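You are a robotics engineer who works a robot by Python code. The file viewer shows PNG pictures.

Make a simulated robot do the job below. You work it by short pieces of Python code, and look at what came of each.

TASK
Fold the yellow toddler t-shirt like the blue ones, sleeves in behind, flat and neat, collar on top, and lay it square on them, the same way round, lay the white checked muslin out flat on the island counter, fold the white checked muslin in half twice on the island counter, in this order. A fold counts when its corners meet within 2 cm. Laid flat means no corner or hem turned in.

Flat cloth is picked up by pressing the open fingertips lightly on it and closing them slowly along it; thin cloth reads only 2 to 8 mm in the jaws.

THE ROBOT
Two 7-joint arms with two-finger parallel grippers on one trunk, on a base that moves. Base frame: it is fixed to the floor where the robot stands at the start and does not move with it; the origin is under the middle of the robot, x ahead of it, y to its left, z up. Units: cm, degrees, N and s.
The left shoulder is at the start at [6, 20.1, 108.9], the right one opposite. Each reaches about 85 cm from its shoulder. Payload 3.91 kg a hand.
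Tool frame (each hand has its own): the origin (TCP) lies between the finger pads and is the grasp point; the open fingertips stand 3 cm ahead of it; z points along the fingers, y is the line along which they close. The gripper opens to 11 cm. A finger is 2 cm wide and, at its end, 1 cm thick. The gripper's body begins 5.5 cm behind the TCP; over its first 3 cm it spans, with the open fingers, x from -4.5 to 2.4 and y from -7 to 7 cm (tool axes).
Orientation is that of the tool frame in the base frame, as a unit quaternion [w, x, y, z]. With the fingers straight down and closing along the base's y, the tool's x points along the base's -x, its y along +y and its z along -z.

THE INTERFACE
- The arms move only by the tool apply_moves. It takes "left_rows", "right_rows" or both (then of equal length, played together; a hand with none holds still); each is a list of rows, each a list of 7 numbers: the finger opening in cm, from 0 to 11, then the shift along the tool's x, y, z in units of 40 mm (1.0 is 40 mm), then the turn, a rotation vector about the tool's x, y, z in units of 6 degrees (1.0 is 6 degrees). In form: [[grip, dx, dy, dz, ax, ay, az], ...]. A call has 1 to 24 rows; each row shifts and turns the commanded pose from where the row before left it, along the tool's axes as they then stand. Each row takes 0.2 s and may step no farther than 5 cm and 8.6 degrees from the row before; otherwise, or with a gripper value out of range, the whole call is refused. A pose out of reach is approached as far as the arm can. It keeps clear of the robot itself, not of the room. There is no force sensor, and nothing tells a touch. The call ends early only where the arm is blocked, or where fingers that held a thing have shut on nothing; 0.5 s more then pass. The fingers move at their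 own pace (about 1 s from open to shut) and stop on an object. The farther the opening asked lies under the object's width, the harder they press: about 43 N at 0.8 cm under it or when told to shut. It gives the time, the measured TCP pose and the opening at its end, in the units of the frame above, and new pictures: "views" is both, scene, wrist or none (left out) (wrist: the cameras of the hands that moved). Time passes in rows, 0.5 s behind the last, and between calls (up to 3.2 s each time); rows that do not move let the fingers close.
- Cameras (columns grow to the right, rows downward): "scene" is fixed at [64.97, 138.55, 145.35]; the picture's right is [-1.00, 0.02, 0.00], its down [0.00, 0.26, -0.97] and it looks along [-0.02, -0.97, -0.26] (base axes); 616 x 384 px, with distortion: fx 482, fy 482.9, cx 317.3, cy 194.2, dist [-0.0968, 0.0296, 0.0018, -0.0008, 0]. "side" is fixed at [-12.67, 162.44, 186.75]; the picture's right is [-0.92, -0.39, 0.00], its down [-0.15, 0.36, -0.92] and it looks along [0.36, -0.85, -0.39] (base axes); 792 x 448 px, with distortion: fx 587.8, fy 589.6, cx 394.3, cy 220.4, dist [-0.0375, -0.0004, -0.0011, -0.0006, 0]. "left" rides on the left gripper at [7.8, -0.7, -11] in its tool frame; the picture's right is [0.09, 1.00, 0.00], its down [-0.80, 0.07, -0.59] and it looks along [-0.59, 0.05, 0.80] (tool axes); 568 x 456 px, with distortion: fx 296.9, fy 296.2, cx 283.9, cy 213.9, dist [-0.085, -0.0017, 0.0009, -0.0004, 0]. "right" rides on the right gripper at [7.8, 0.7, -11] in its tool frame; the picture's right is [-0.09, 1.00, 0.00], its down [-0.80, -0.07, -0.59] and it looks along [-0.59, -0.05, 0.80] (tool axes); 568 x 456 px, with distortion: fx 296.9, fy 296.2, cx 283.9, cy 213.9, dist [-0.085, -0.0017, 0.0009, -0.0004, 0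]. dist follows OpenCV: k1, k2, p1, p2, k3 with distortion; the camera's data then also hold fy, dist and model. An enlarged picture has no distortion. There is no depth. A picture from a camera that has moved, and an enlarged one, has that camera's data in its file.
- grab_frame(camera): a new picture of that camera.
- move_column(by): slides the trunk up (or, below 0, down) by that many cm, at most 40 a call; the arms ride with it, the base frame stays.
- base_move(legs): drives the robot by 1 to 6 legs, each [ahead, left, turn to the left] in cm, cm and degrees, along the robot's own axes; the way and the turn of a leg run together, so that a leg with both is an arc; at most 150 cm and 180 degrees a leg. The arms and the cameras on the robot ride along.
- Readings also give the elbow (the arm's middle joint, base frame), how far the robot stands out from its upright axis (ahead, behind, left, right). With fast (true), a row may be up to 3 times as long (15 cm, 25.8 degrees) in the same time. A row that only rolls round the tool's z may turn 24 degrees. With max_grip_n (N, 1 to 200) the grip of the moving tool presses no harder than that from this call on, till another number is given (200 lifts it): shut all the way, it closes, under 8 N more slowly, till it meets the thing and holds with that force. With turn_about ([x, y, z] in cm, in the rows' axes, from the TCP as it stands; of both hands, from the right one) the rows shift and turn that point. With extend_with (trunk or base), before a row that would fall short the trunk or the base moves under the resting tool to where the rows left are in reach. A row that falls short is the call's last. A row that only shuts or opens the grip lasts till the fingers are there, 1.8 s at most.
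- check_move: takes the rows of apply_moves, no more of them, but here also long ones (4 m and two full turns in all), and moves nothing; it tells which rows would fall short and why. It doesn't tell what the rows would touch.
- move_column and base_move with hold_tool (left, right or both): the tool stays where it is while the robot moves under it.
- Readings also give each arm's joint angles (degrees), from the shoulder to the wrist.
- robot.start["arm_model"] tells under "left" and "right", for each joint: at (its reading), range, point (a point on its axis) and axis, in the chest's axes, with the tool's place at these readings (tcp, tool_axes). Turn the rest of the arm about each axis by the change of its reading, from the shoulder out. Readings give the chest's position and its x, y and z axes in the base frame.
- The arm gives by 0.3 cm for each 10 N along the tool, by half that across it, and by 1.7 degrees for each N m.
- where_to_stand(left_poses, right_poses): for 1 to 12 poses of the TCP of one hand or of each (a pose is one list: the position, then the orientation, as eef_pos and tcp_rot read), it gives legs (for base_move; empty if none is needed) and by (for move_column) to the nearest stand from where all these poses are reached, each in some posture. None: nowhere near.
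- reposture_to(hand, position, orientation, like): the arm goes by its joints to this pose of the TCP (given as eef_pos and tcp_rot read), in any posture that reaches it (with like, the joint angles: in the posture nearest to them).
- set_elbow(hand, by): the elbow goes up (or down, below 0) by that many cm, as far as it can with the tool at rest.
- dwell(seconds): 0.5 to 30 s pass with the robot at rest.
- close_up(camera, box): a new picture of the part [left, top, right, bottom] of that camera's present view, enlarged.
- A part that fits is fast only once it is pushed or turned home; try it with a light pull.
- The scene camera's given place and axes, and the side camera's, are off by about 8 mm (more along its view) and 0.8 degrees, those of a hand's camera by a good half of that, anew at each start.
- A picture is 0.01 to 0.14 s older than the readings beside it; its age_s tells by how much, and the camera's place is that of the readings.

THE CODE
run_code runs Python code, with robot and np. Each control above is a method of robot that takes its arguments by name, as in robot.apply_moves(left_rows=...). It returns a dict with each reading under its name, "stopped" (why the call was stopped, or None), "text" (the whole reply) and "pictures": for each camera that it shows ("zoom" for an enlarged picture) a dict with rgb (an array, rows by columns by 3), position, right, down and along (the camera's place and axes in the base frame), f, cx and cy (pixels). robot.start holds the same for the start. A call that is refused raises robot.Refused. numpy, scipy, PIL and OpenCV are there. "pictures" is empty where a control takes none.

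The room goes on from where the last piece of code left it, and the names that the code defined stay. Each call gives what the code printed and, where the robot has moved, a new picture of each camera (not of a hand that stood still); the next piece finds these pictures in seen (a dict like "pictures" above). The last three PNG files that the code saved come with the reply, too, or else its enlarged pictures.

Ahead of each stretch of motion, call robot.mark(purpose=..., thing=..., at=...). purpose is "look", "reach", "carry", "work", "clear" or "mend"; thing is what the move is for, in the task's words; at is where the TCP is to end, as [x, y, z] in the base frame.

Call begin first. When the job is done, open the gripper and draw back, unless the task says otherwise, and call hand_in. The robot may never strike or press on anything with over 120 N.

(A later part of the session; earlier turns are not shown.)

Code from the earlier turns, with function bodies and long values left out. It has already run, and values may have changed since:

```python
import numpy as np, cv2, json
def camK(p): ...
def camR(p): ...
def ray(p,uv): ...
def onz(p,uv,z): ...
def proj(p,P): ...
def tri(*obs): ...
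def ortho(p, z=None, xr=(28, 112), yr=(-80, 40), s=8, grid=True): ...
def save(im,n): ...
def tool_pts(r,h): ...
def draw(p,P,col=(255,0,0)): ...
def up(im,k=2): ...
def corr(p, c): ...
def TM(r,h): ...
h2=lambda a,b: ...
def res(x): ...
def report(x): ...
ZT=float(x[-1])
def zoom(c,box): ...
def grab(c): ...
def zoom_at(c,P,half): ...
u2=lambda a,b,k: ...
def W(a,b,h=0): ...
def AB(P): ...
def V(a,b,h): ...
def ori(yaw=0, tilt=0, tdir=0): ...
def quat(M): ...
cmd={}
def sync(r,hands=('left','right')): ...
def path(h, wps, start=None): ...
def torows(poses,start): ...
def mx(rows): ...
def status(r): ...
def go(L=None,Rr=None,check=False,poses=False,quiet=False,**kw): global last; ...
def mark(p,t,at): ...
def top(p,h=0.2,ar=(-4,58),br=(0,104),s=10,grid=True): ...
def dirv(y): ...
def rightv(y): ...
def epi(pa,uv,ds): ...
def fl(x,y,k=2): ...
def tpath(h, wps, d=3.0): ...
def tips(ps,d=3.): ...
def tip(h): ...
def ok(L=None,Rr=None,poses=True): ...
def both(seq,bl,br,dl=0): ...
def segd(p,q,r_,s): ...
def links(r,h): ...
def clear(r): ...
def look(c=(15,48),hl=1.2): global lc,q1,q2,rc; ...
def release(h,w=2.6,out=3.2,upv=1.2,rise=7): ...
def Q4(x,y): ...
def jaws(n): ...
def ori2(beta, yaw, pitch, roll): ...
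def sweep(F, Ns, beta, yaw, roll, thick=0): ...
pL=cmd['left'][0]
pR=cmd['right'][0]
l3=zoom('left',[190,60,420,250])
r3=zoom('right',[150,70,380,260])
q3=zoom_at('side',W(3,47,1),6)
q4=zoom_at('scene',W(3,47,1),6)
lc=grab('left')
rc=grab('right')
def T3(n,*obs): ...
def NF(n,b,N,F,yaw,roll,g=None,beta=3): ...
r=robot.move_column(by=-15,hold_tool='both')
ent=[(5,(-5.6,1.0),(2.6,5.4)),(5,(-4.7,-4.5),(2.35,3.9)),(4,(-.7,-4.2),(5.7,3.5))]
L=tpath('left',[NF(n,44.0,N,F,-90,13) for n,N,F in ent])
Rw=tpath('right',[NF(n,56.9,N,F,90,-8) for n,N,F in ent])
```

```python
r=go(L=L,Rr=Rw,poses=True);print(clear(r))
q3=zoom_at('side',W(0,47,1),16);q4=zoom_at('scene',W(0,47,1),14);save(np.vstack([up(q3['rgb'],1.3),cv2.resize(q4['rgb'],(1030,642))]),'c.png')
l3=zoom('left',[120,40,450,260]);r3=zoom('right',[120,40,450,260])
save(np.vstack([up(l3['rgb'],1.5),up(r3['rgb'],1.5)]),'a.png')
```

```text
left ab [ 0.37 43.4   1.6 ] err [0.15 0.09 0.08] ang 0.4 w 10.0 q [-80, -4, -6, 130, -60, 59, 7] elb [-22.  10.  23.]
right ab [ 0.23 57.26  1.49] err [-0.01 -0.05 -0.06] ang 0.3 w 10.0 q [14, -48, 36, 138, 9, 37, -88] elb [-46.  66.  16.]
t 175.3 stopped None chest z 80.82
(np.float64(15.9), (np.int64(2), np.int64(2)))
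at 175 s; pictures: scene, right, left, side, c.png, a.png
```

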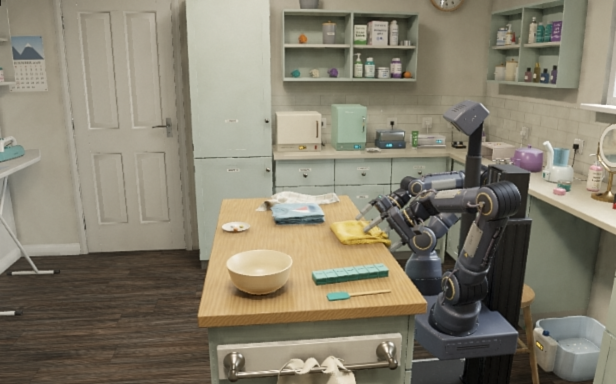

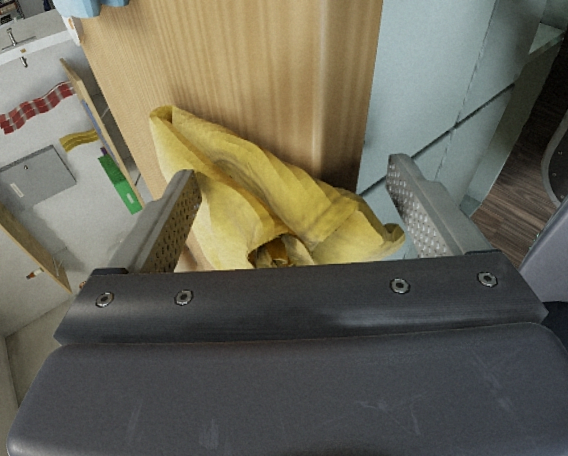

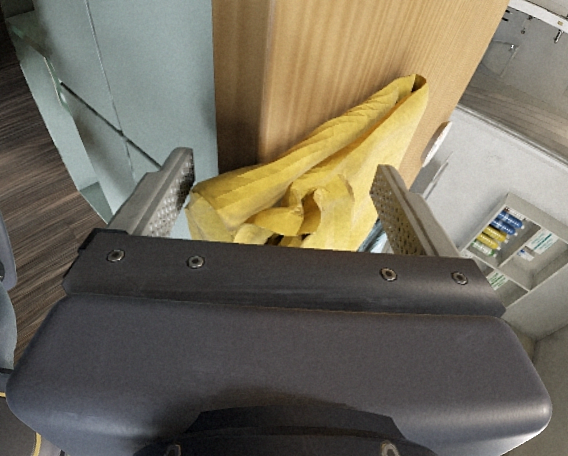

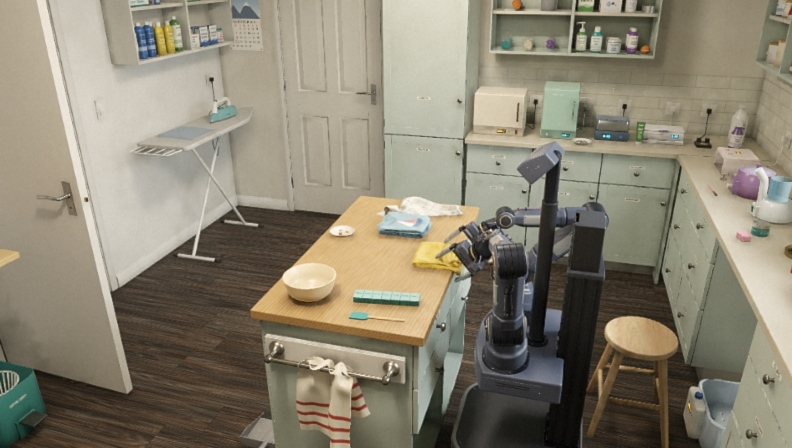

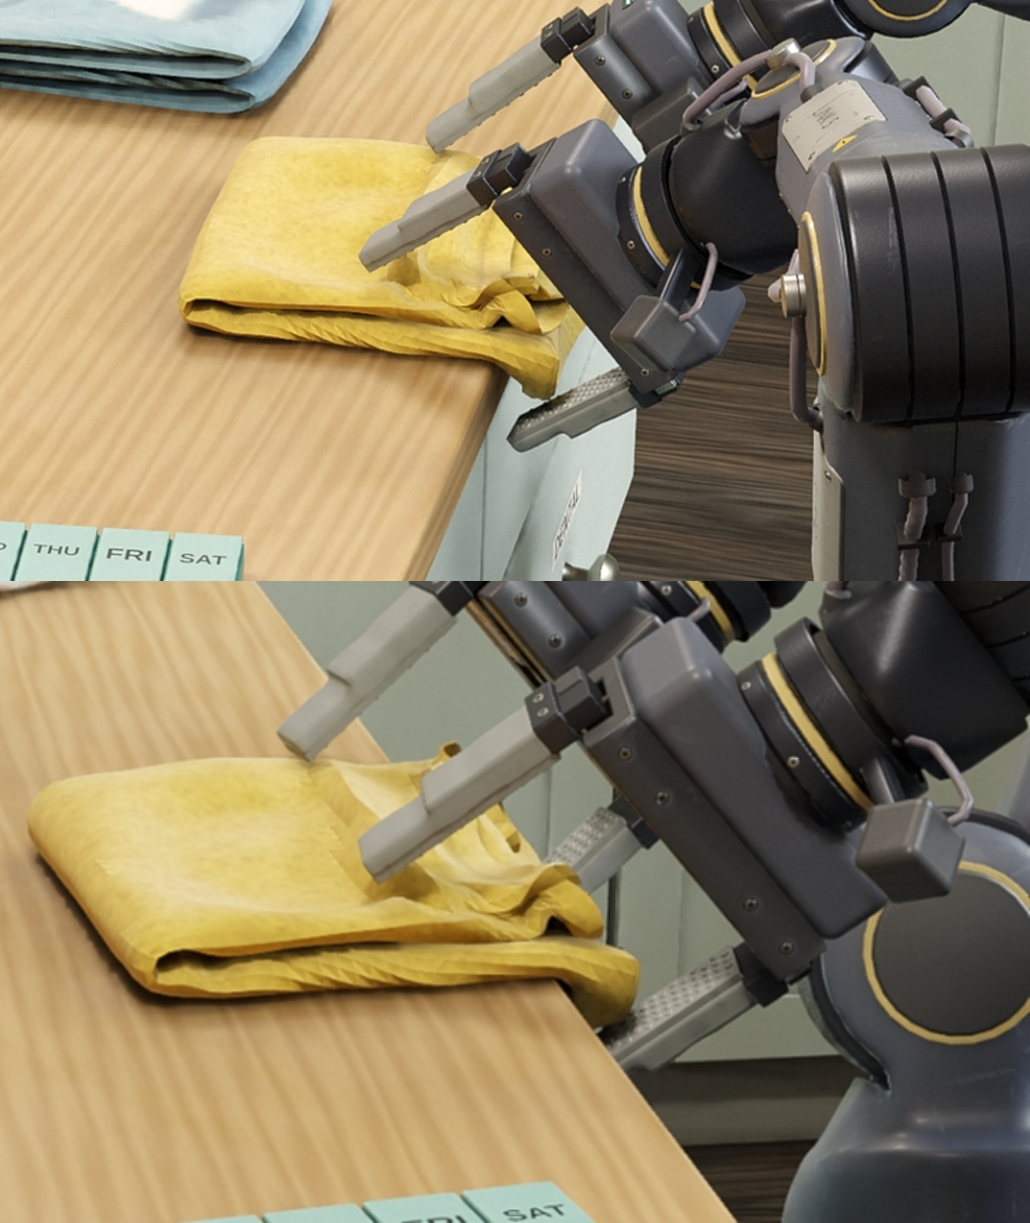

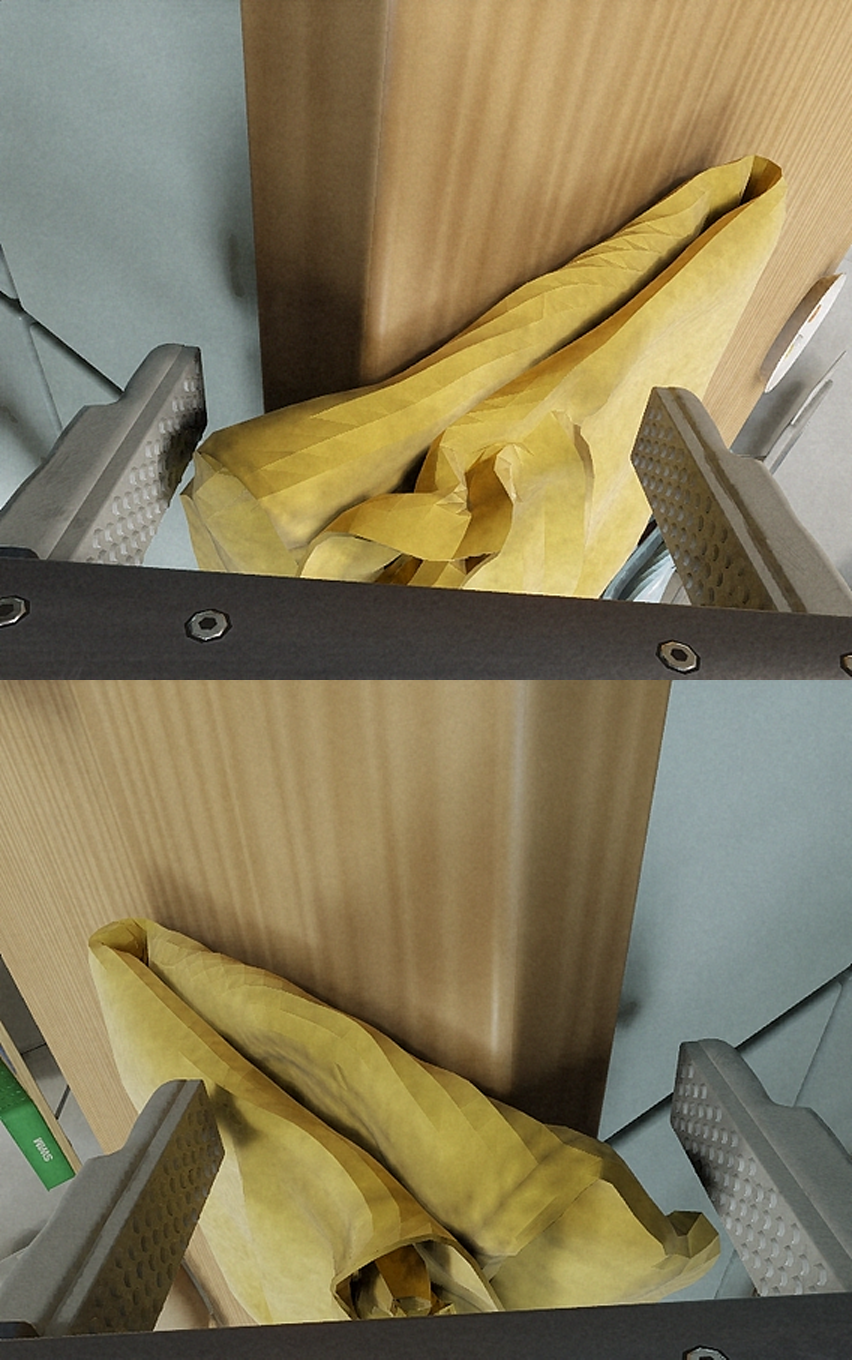

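```python
cl_=[(6,(-1.3,-1.5),(2.6,3.0),None),(5,(-.45,.15),(2.3,2.2),None),(4,(.55,1.0),(2.2,2.05),None),(3,(1.55,1.63),(2.2,2.05),0),(3,(1.55,1.63),(2.2,2.05),0)]
SMOOTH=False
L=tpath('left',[NF(n,44.0,N,F,-90,13,g) for n,N,F,g in cl_]);Rw=tpath('right',[NF(n,56.9,N,F,90,-8,g) for n,N,F,g in cl_])
SMOOTH=True
mark('reach','yellow toddler t-shirt',Rw[-1][0])
r=go(L=L[:15],Rr=Rw[:15],poses=True,max_grip_n=10);print(clear(r))
q3=zoom_at('side',W(0,47,1),16);q4=zoom_at('scene',W(0,47,1),14);save(np.vstack([up(q3['rgb'],1.3),cv2.resize(q4['rgb'],(1030,642))]),'c.png')
l3=zoom('left',[170,80,410,260]);r3=zoom('right',[170,80,410,260])
save(np.vstack([up(l3['rgb'],1.5),up(r3['rgb'],1.5)]),'a.png')
```

```text
left ab [-0.08 43.44  4.  ] err [0.15 0.11 0.01] ang 0.2 w 4.96 q [-78, -4, -11, 117, -37, 65, -14] elb [-22.  10.  23.]
right ab [-0.19 57.36  3.99] err [ 0.01  0.03 -0.04] ang 0.3 w 4.9 q [20, -39, 39, 123, 7, 60, -85] elb [-41.  67.  19.]
t 179.1 stopped None chest z 80.84
(np.float64(15.9), (np.int64(2), np.int64(2)))
at 181 s; pictures: scene, right, left, side, c.png, a.png
```

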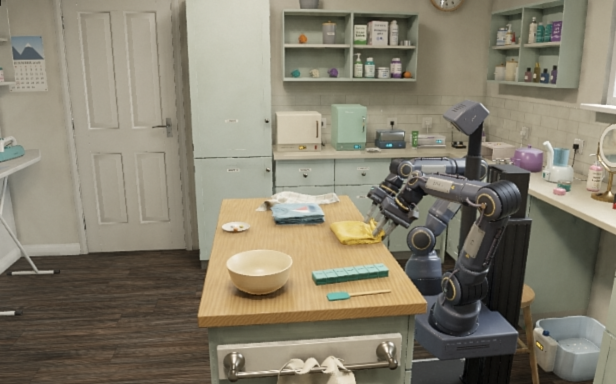

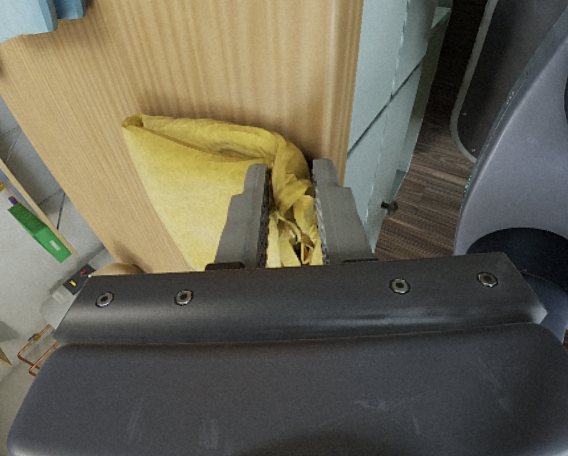

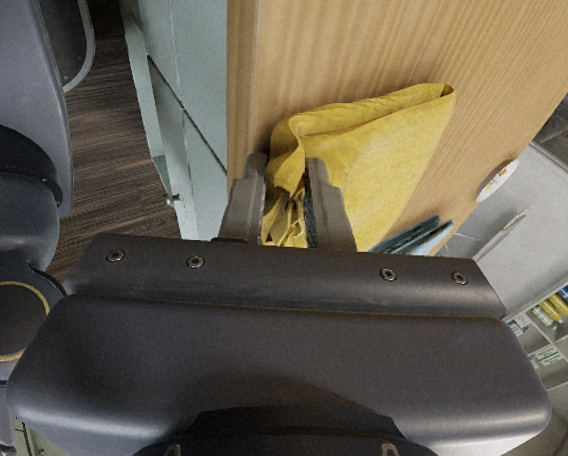

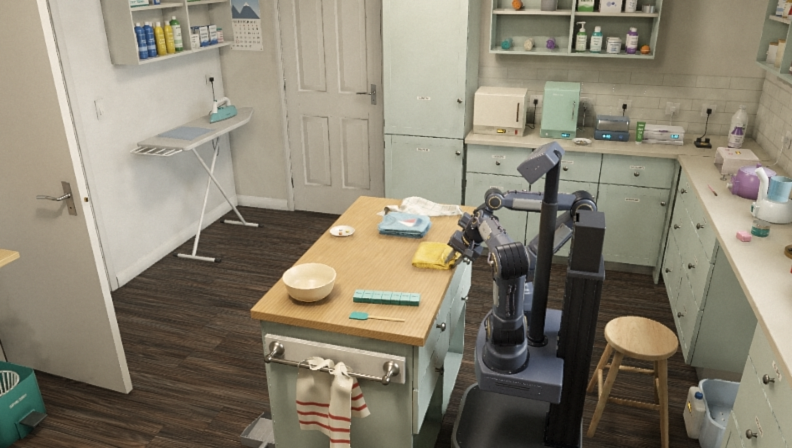

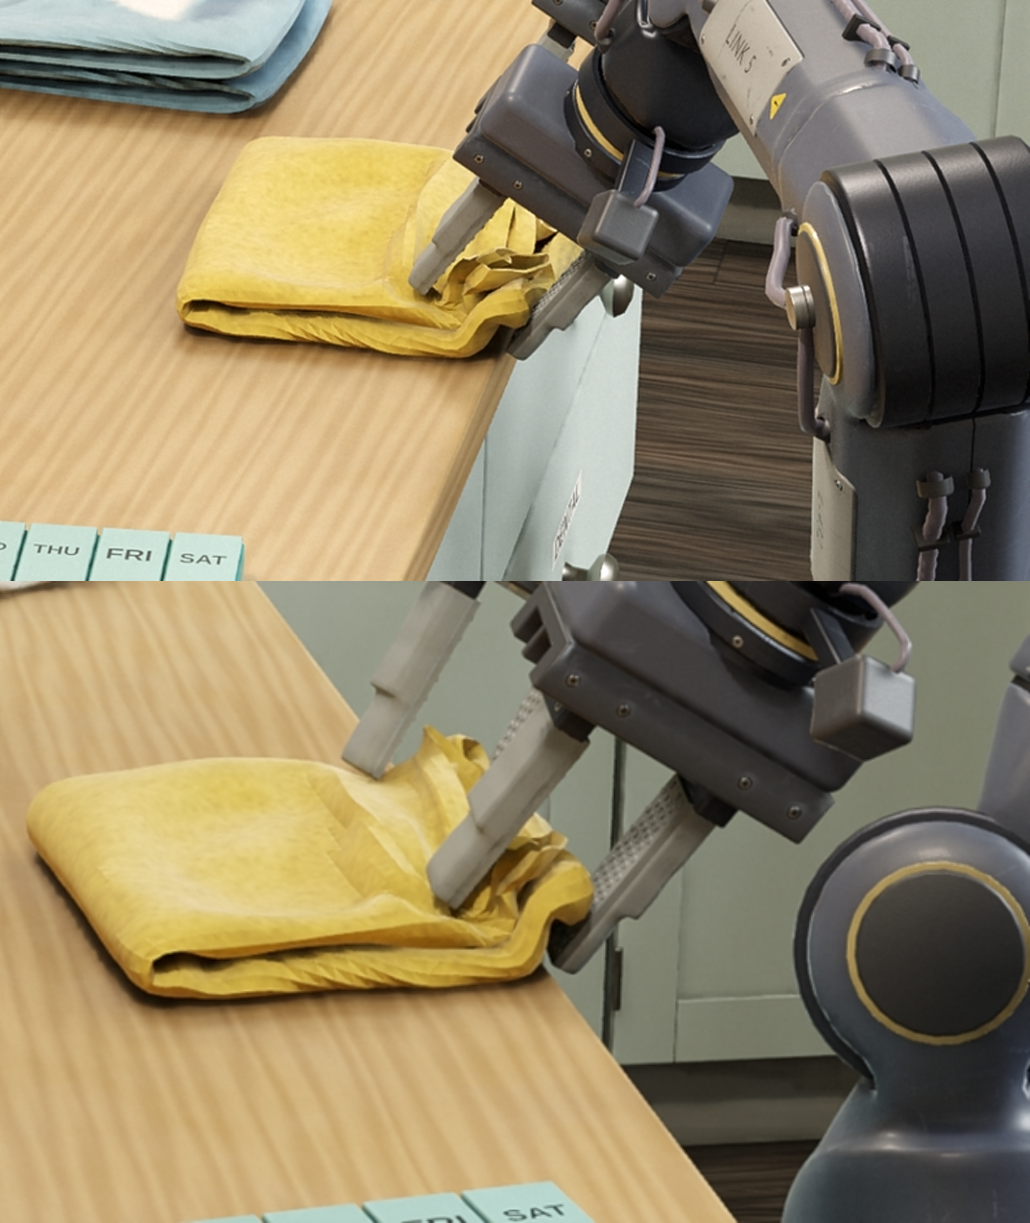

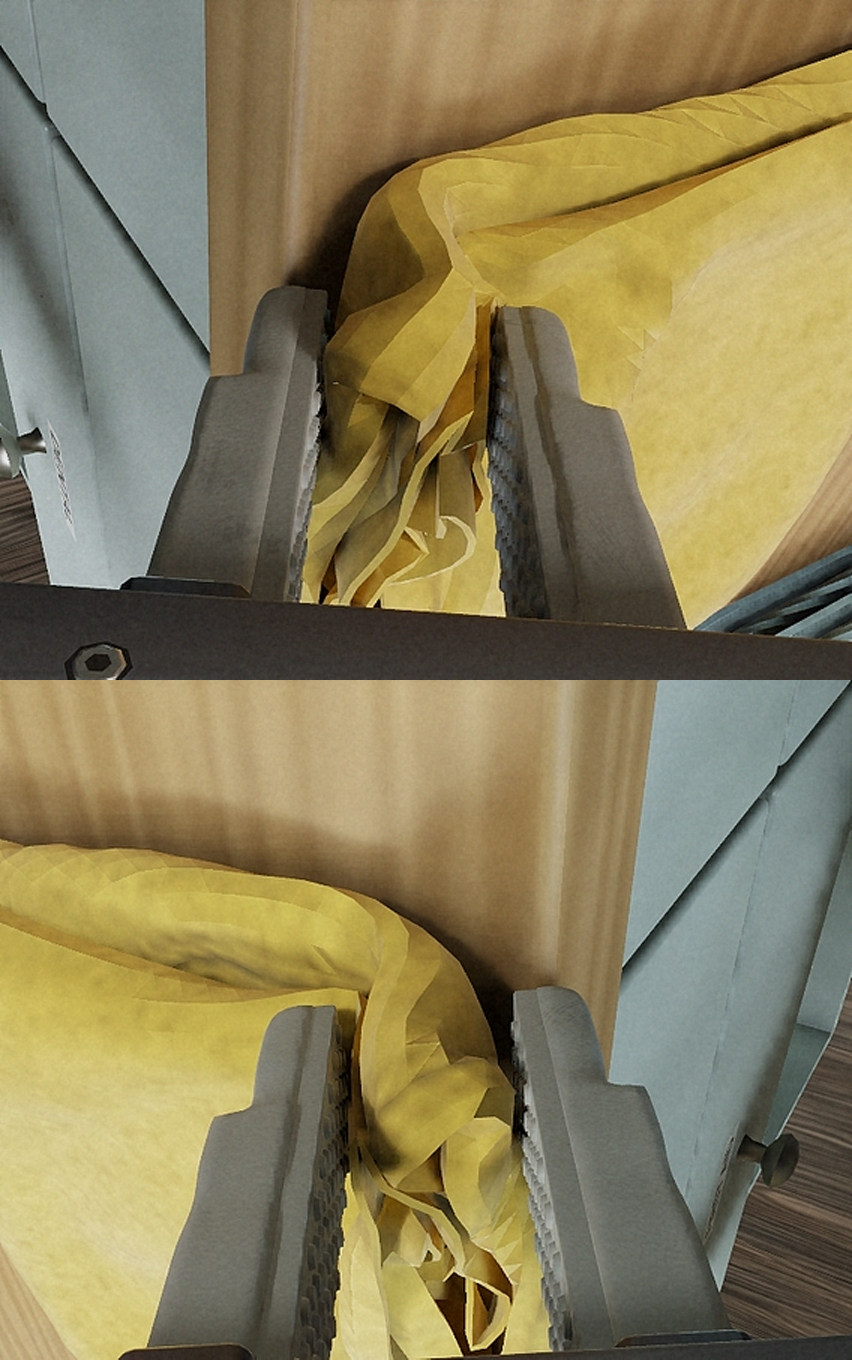

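```python
r=robot.grab_frame(camera='left');print(r.get('left_gripper_width'),r.get('right_gripper_width'),r['text'][:300])
q3=zoom_at('side',W(0,45,2),5);q4=zoom_at('scene',W(0,45,2),5);save(np.vstack([up(q3['rgb'],1.3),cv2.resize(q4['rgb'],(1030,642))]),'c.png')
l3=zoom('left',[220,110,360,250]);r3=zoom('right',[220,120,360,260])
save(np.vstack([up(l3['rgb'],1.5),up(r3['rgb'],1.5)]),'a.png')
```

```text
None None taken
at 181 s; pictures: c.png, a.png
```

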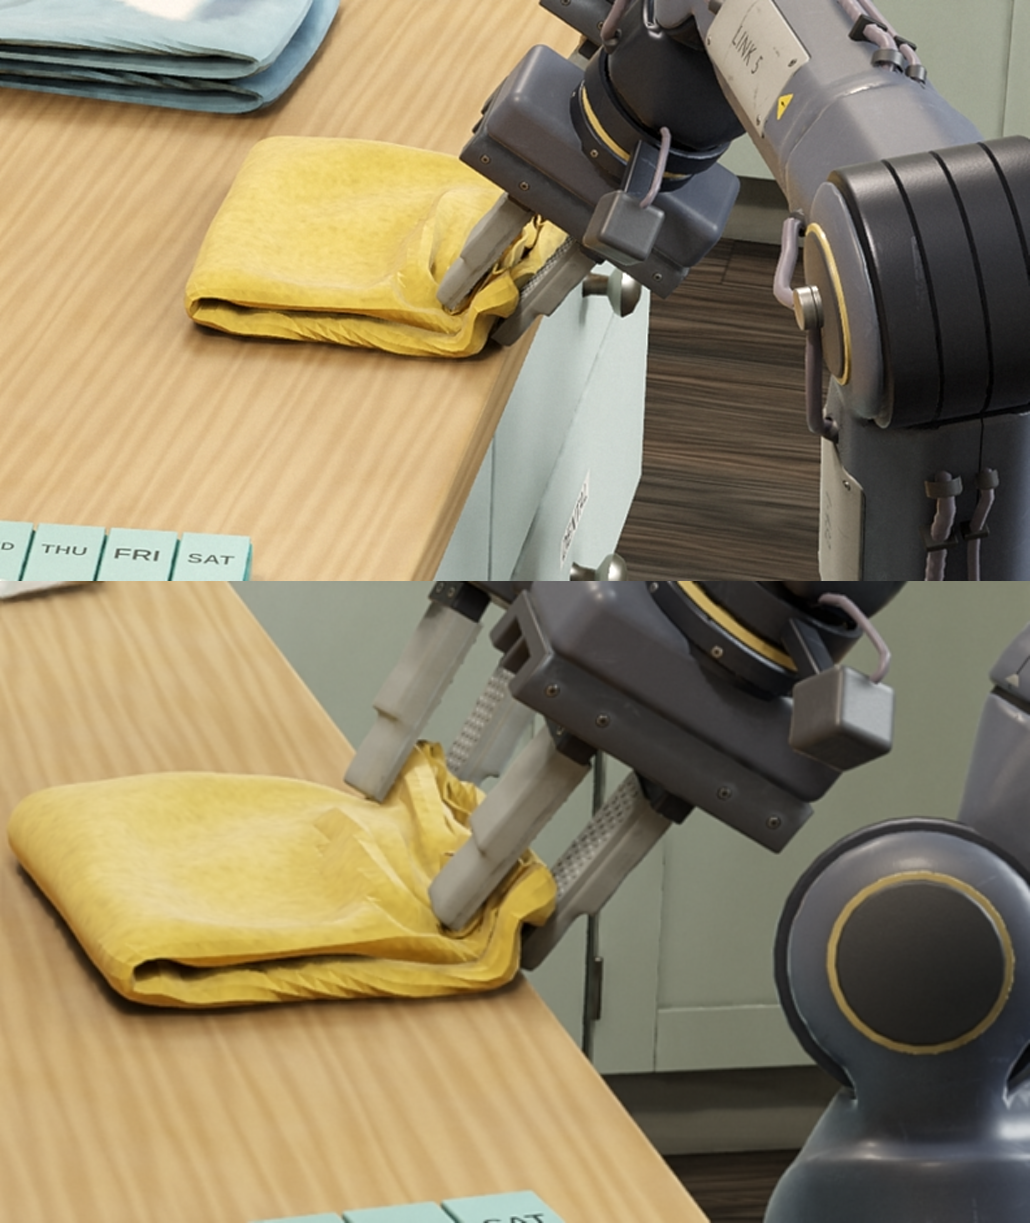

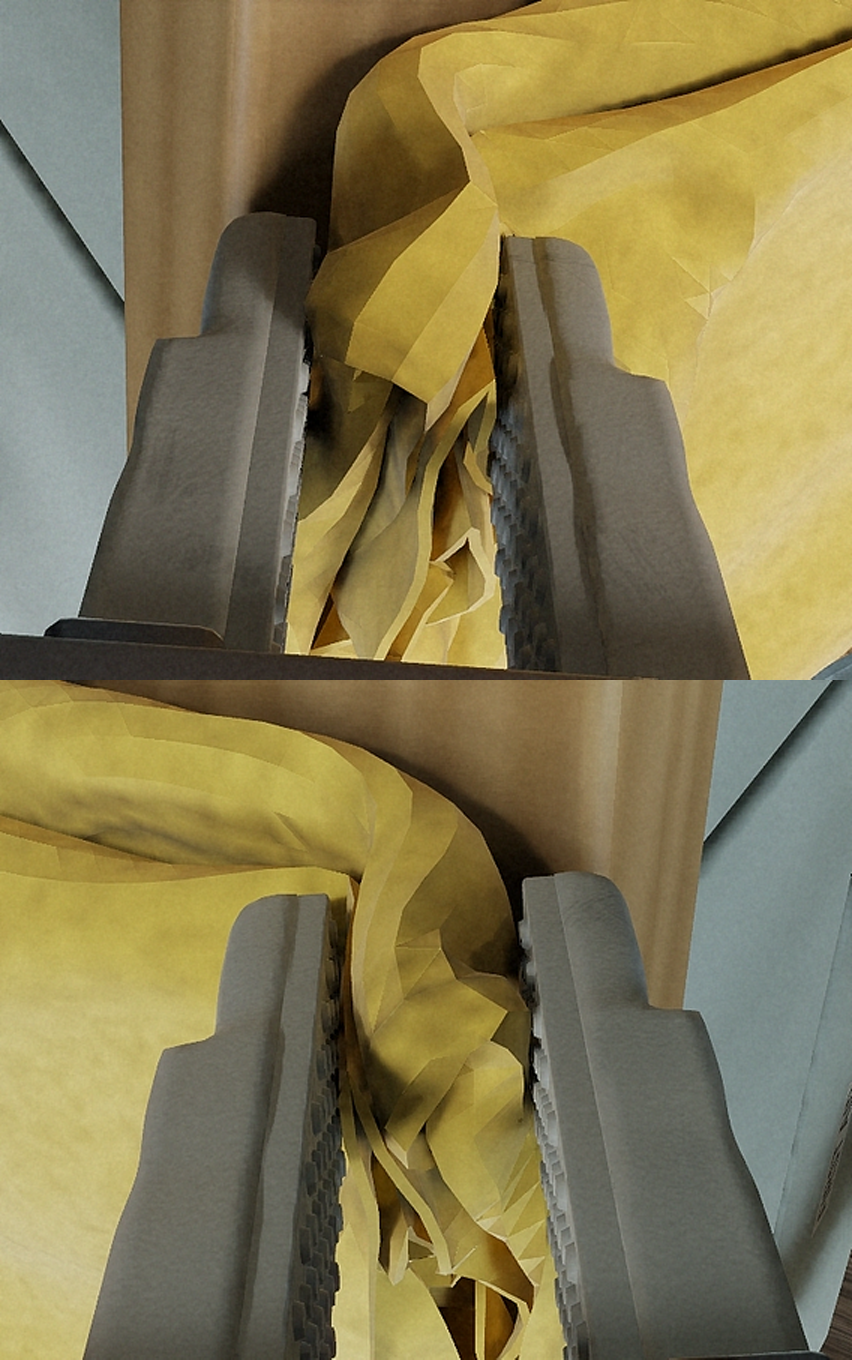

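```python
def tp(h): p,M,g=cmd[h];return p+3*M[:,2],M
tl,Ml_=tp('left');tr,Mr_=tp('right')
ya=lambda M:M[:,1]*np.sign(M[2,1])
L=tpath('left',[(5,tl-.5*Ml_[:,2]+.3*ya(Ml_),None,0),(3,None,None,0)]);Rw=tpath('right',[(5,tr-.5*Mr_[:,2]+.3*ya(Mr_),None,0),(3,None,None,0)])
r=go(L=L,Rr=Rw,poses=True,max_grip_n=7)
l3=zoom('left',[220,110,360,250]);r3=zoom('right',[220,120,360,260])
save(np.hstack([l3['rgb'],r3['rgb']]),'a.png');print(tip('left'),tip('right'))
```

```text
left ab [-0.12 43.28  4.57] err [0.12 0.05 0.01] ang 0.2 w 0.99 q [-78, -5, -10, 116, -37, 66, -15] elb [-22.  10.  23.]
right ab [-0.21 57.41  4.58] err [-0.    0.01 -0.03] ang 0.3 w 0.82 q [20, -39, 38, 122, 7, 61, -85] elb [-41.  67.  19.]
t 184.1 stopped None chest z 80.84
[ 1.49 43.88  2.11] [ 1.37 56.91  2.08]
at 184 s; pictures: scene, right, left, side, a.png
```

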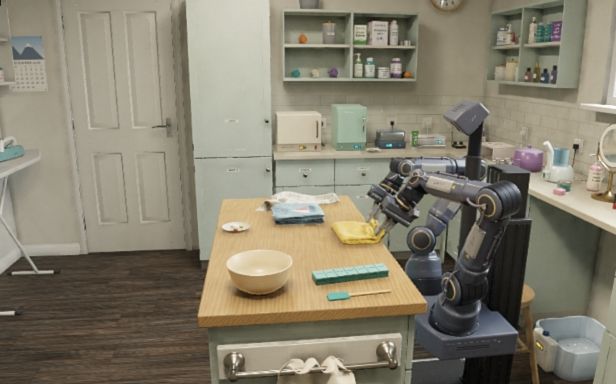

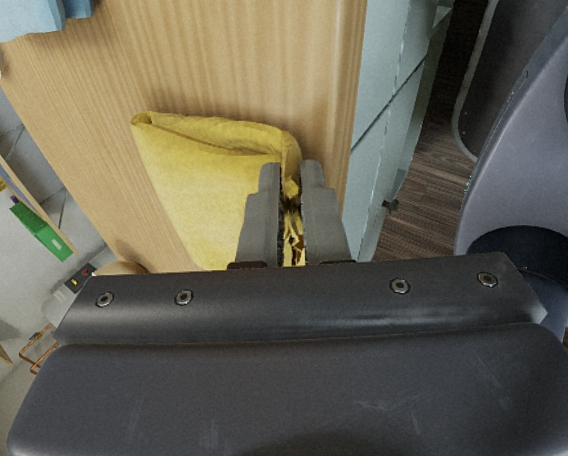

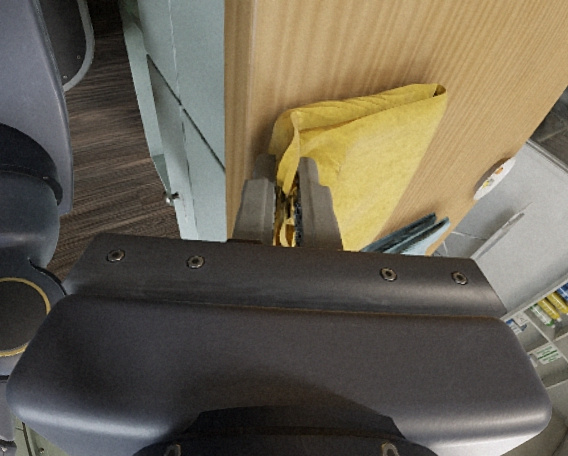

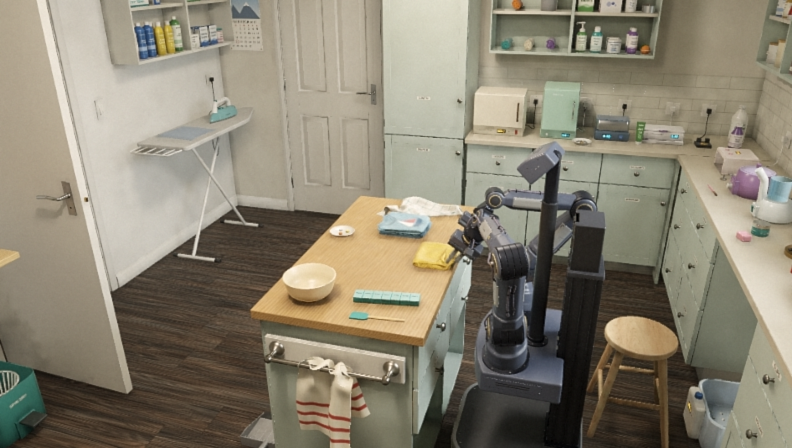

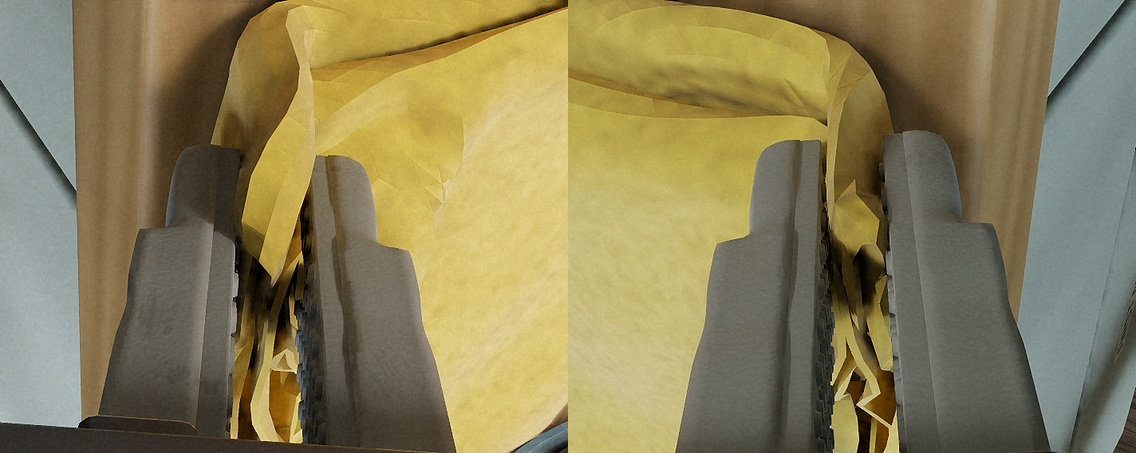

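```python
L=tpath('left',[(4,W(3,43.9,6.5),ori2(2,-90,28,13),0),(6,W(8,44,12.5),ori2(1,-90,18,13),0)])
Rw=tpath('right',[(4,W(3,56.9,6.5),ori2(2,90,28,-8),0),(6,W(8,57.1,12.5),ori2(1,90,18,-8),0)])
if ok(L,Rw):
    mark('carry','yellow toddler t-shirt',W(32,77.5,9))
    r=go(L=L,Rr=Rw,poses=True)
    if not r['stopped']:
        r=robot.move_column(by=30,hold_tool='both');last=r;status(r);print(clear(r))
    look((8,50))
```

```text
left 10 rows, max step (1.8, 1.67)
right 10 rows, max step (1.8, 1.67)
every row is in reach
left ab [ 7.17 43.45 15.38] err [0.08 0.11 0.1 ] ang 0.4 w 0.99 q [-67, 8, -18, 80, -15, 85, -45] elb [-20.  17.  25.]
right ab [ 7.12 57.56 15.27] err [ 0.04  0.03 -0.05] ang 0.2 w 0.82 q [44, -13, 68, 84, -6, 88, -71] elb [-27.  71.  25.]
t 187.2 stopped None chest z 80.91
left ab [ 7.25 43.51 15.26] err [ 0.17  0.17 -0.02] ang 0.5 w 0.99 q [-62, 20, -27, 126, -16, 25, -44] elb [-16.  23.  55.]
right ab [ 7.14 57.56 15.23] err [ 0.05  0.03 -0.09] ang 0.2 w 0.82 q [43, 13, 69, 133, -49, 40, -34] elb [-16.  81.  51.]
t 192.2 stopped None chest z 110.84
(np.float64(16.1), (np.int64(2), np.int64(2)))
at 192 s; pictures: scene, right, left, side, a.png
```

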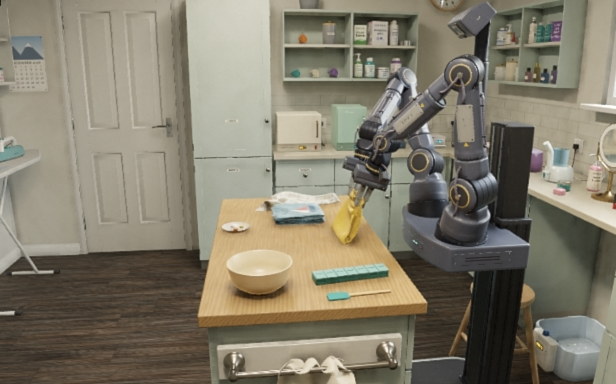

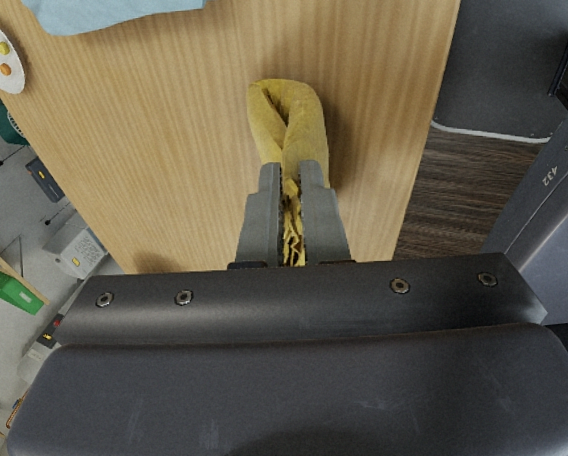

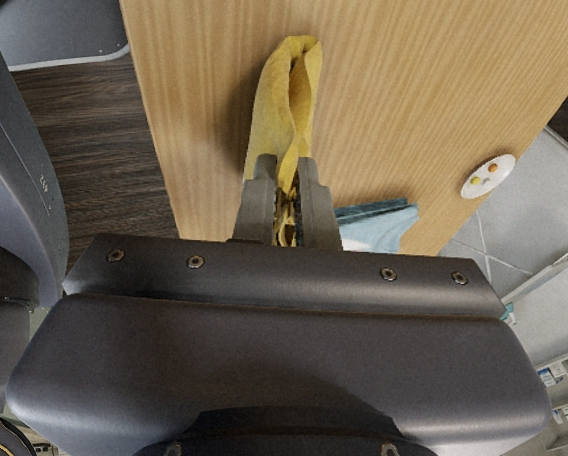

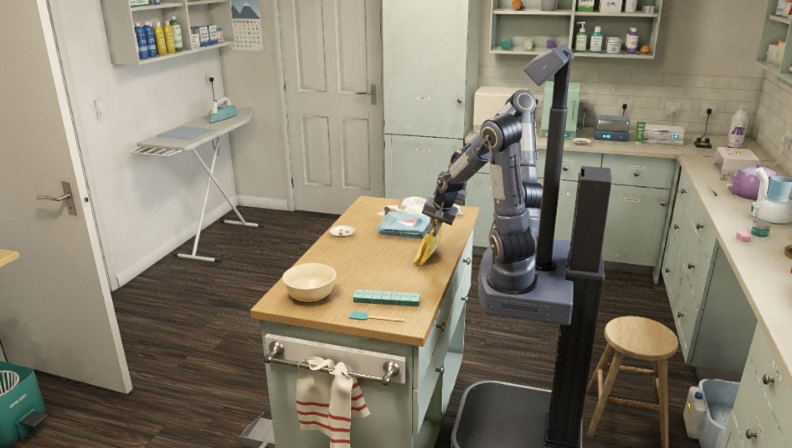

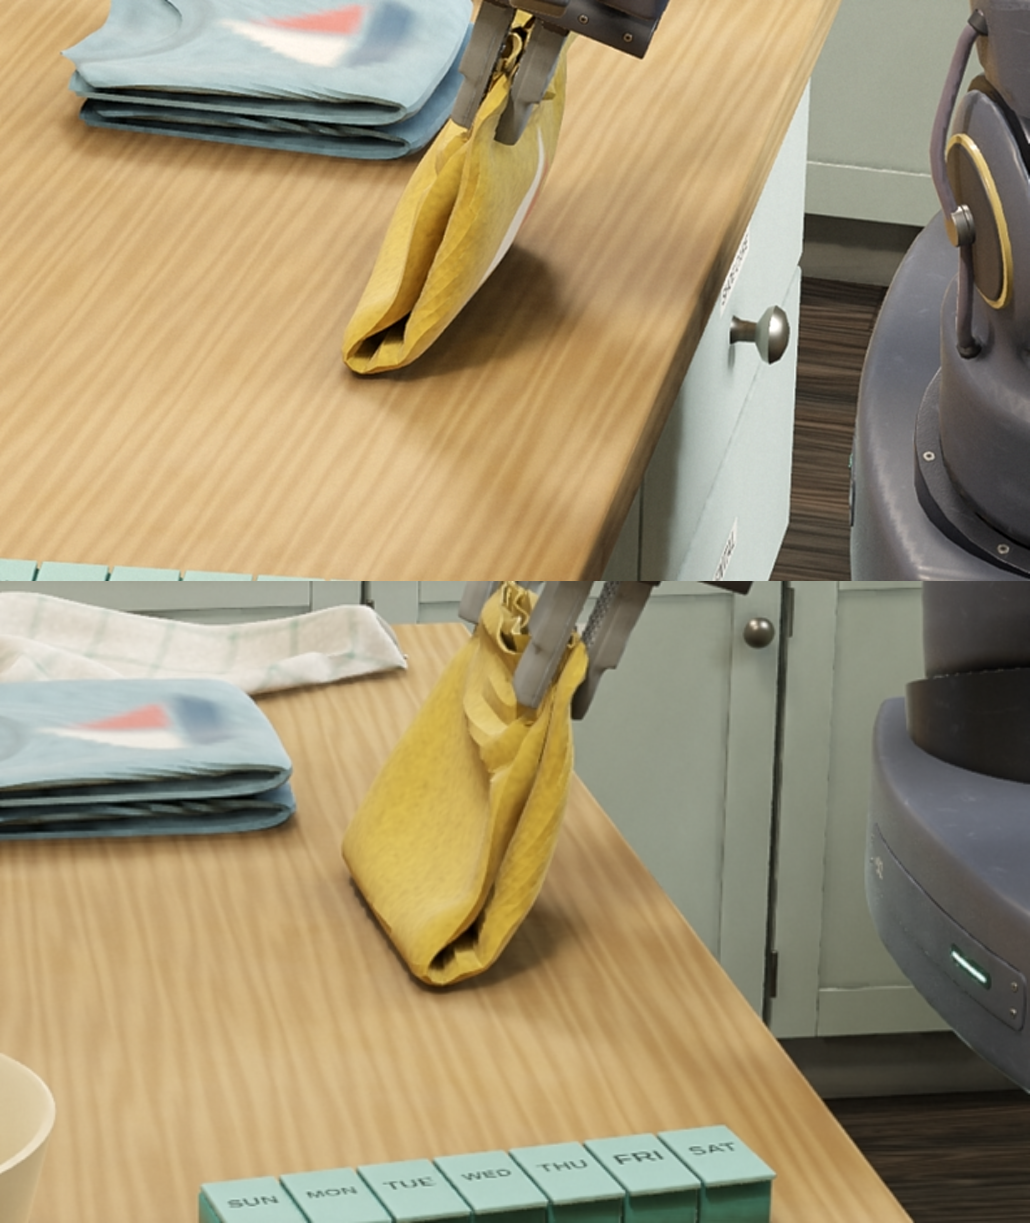

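```python
L=tpath('left',[(5,W(12,45,19.8),ori2(1,-90,6,14),0),(10,W(15.0,65.0,20.0),ori2(2,-90,-5,17),0)])
Rw=tpath('right',[(5,W(12.2,58.1,19.8),ori2(1,90,6,-7),0),(10,W(15.5,78.1,20.0),ori2(2,90,-5,-5),0)])
if ok(L,Rw):
    r=go(L=L,Rr=Rw,poses=True);print(clear(r))
    q1=zoom_at('side',W(20,71,10),20);q2=zoom_at('scene',W(20,71,10),20);lc=grab('left');rc=grab('right')
    save(np.vstack([up(q1['rgb'],1.3),cv2.resize(q2['rgb'],(1030,642))]),'a.png')
    save(np.vstack([up(lc['rgb'][:260],1.8),up(rc['rgb'][:260],1.8)]),'b.png')
```

```text
left 15 rows, max step (2.91, 2.41)
right 15 rows, max step (2.92, 2.41)
every row is in reach
left ab [15.26 64.2  23.04] err [0.04 0.09 0.18] ang 0.5 w 0.99 q [-51, 51, -12, 65, 10, 69, -47] elb [-5. 36. 49.]
right ab [15.72 78.31 23.03] err [-0.05 -0.04  0.05] ang 0.2 w 0.82 q [56, 28, 66, 87, -39, 90, -79] elb [-13.  87.  46.]
t 196.3 stopped None chest z 110.85
(np.float64(16.2), (np.int64(2), np.int64(2)))
at 196 s; pictures: scene, right, left, side, a.png, b.png
```

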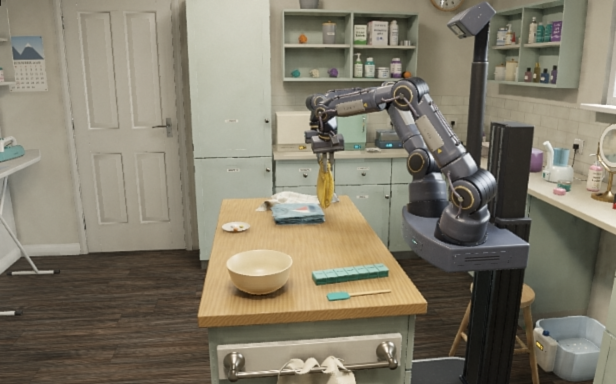

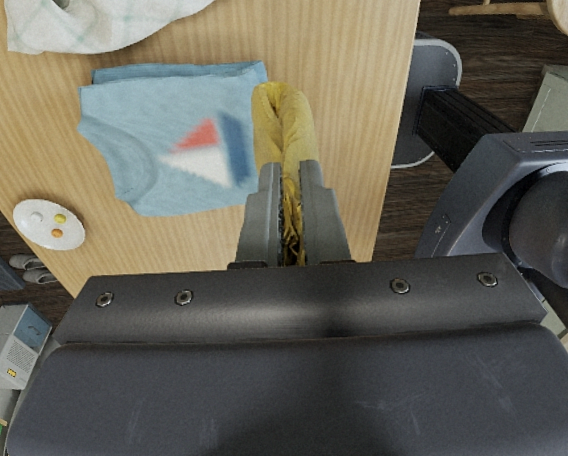

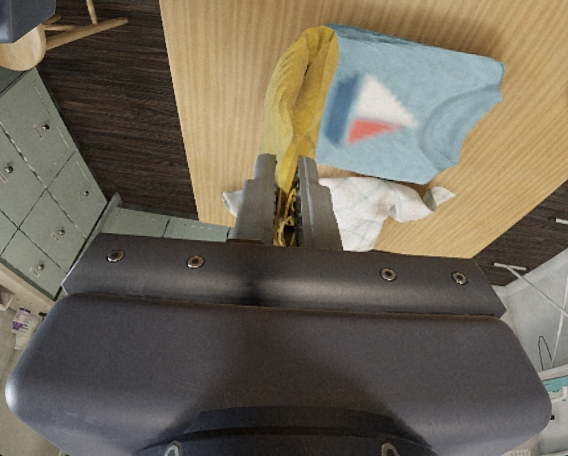

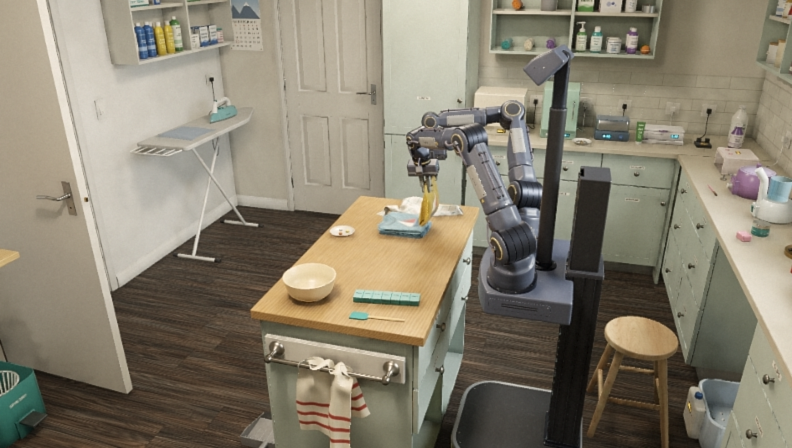

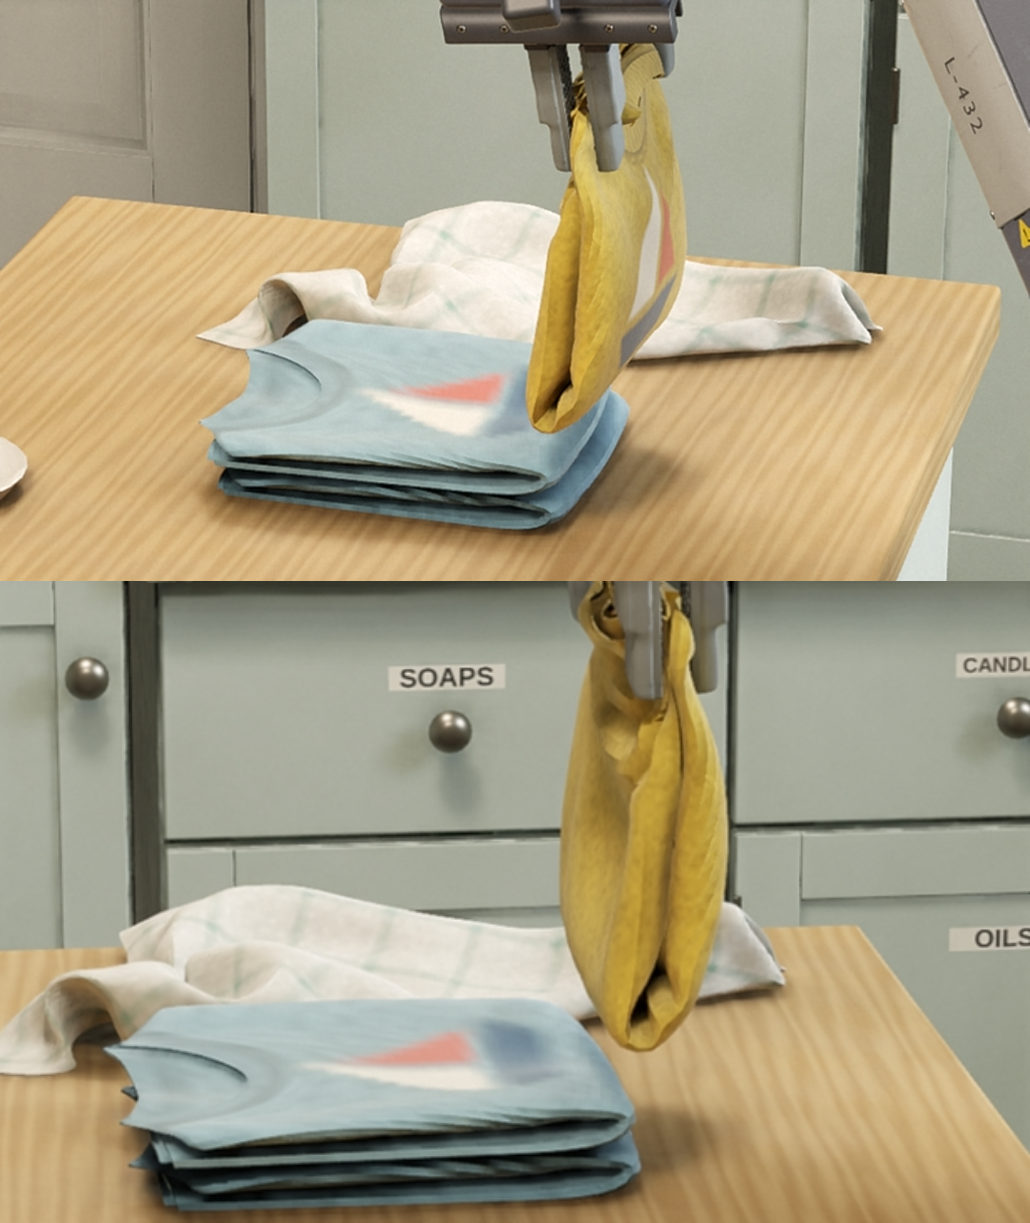

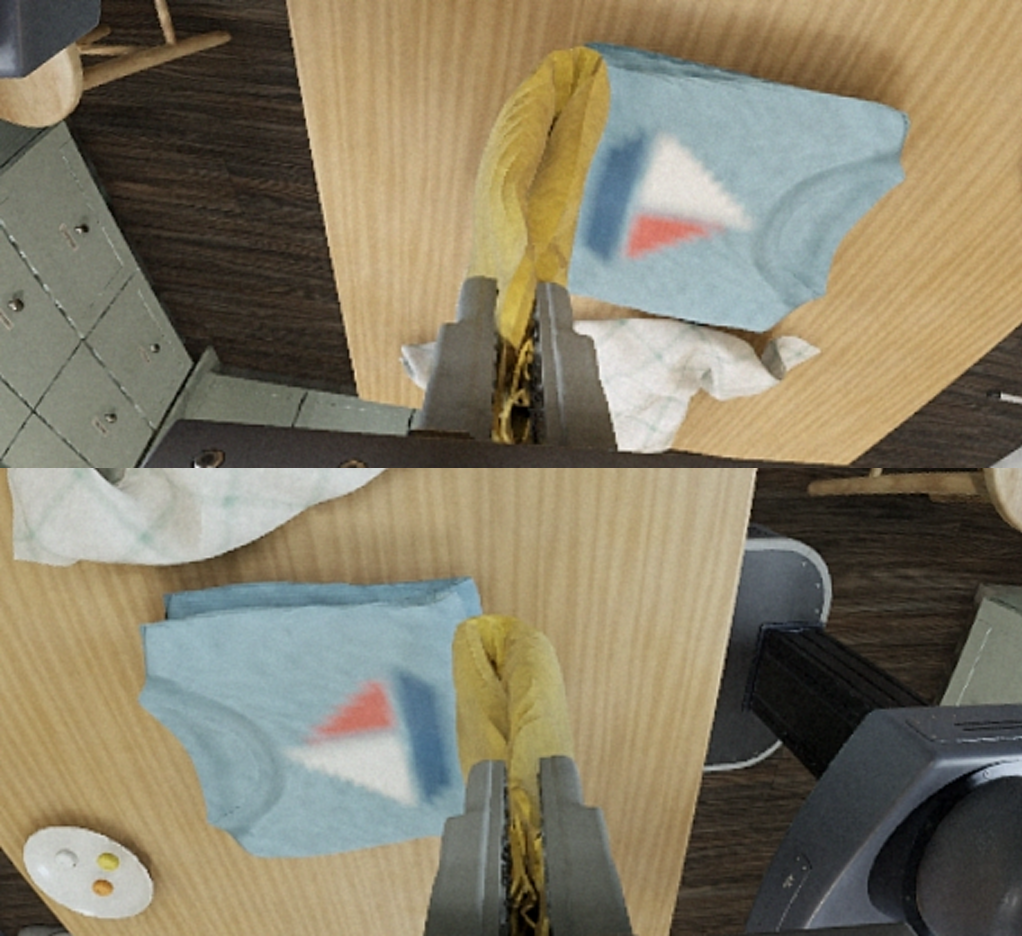

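```python
T3('L fold corner',(q1,u2(547,431,1.3)),(q2,Q4(640,1050)),(lc,u2(584,48,1.8)))
T3('blue nearL',(q1,u2(550,484,1.3)),(q2,Q4(634,1115)),(lc,u2(597,50,1.8)))
T3('blue neckL',(q1,u2(201,422,1.3)),(q2,Q4(122,1121)),(lc,u2(904,177,1.8)))
T3('blue neckR',(q1,u2(245,351,1.3)),(q2,Q4(106,1048)),(rc,u2(140,700-468,1.8)))
T3('blue shR',(q1,u2(308,321,1.3)),(rc,u2(142,625-468,1.8)),(lc,u2(764,331,1.8)))
for h in (5.5,6,6.5,7): print(h,AB(onz(rc,u2(485,616-468,1.8),ZT+h)))
save(np.hstack([top(lc,3.7,(10,40),(58,84),20),top(rc,3.7,(10,40),(58,84),20)]),'a.png')
```

```text
L fold corner [16.45 62.36  6.64] [0.05, 0.08, 0.04]
blue nearL [16.76 63.41  3.57] [0.4, 0.32, 0.46]
blue neckL [35.77 66.51  3.21] [0.17, 0.12, 0.07]
blue neckR [36.04 75.64  3.31] [0.27, 0.23, 0.28]
blue shR [33.86 79.89  3.52] [0.22, 0.25, 0.17]
5.5 [15.69 78.84  5.5 ]
6 [15.71 78.98  6.  ]
6.5 [15.72 79.13  6.5 ]
7 [15.74 79.28  7.  ]
at 196 s; pictures: a.png
```

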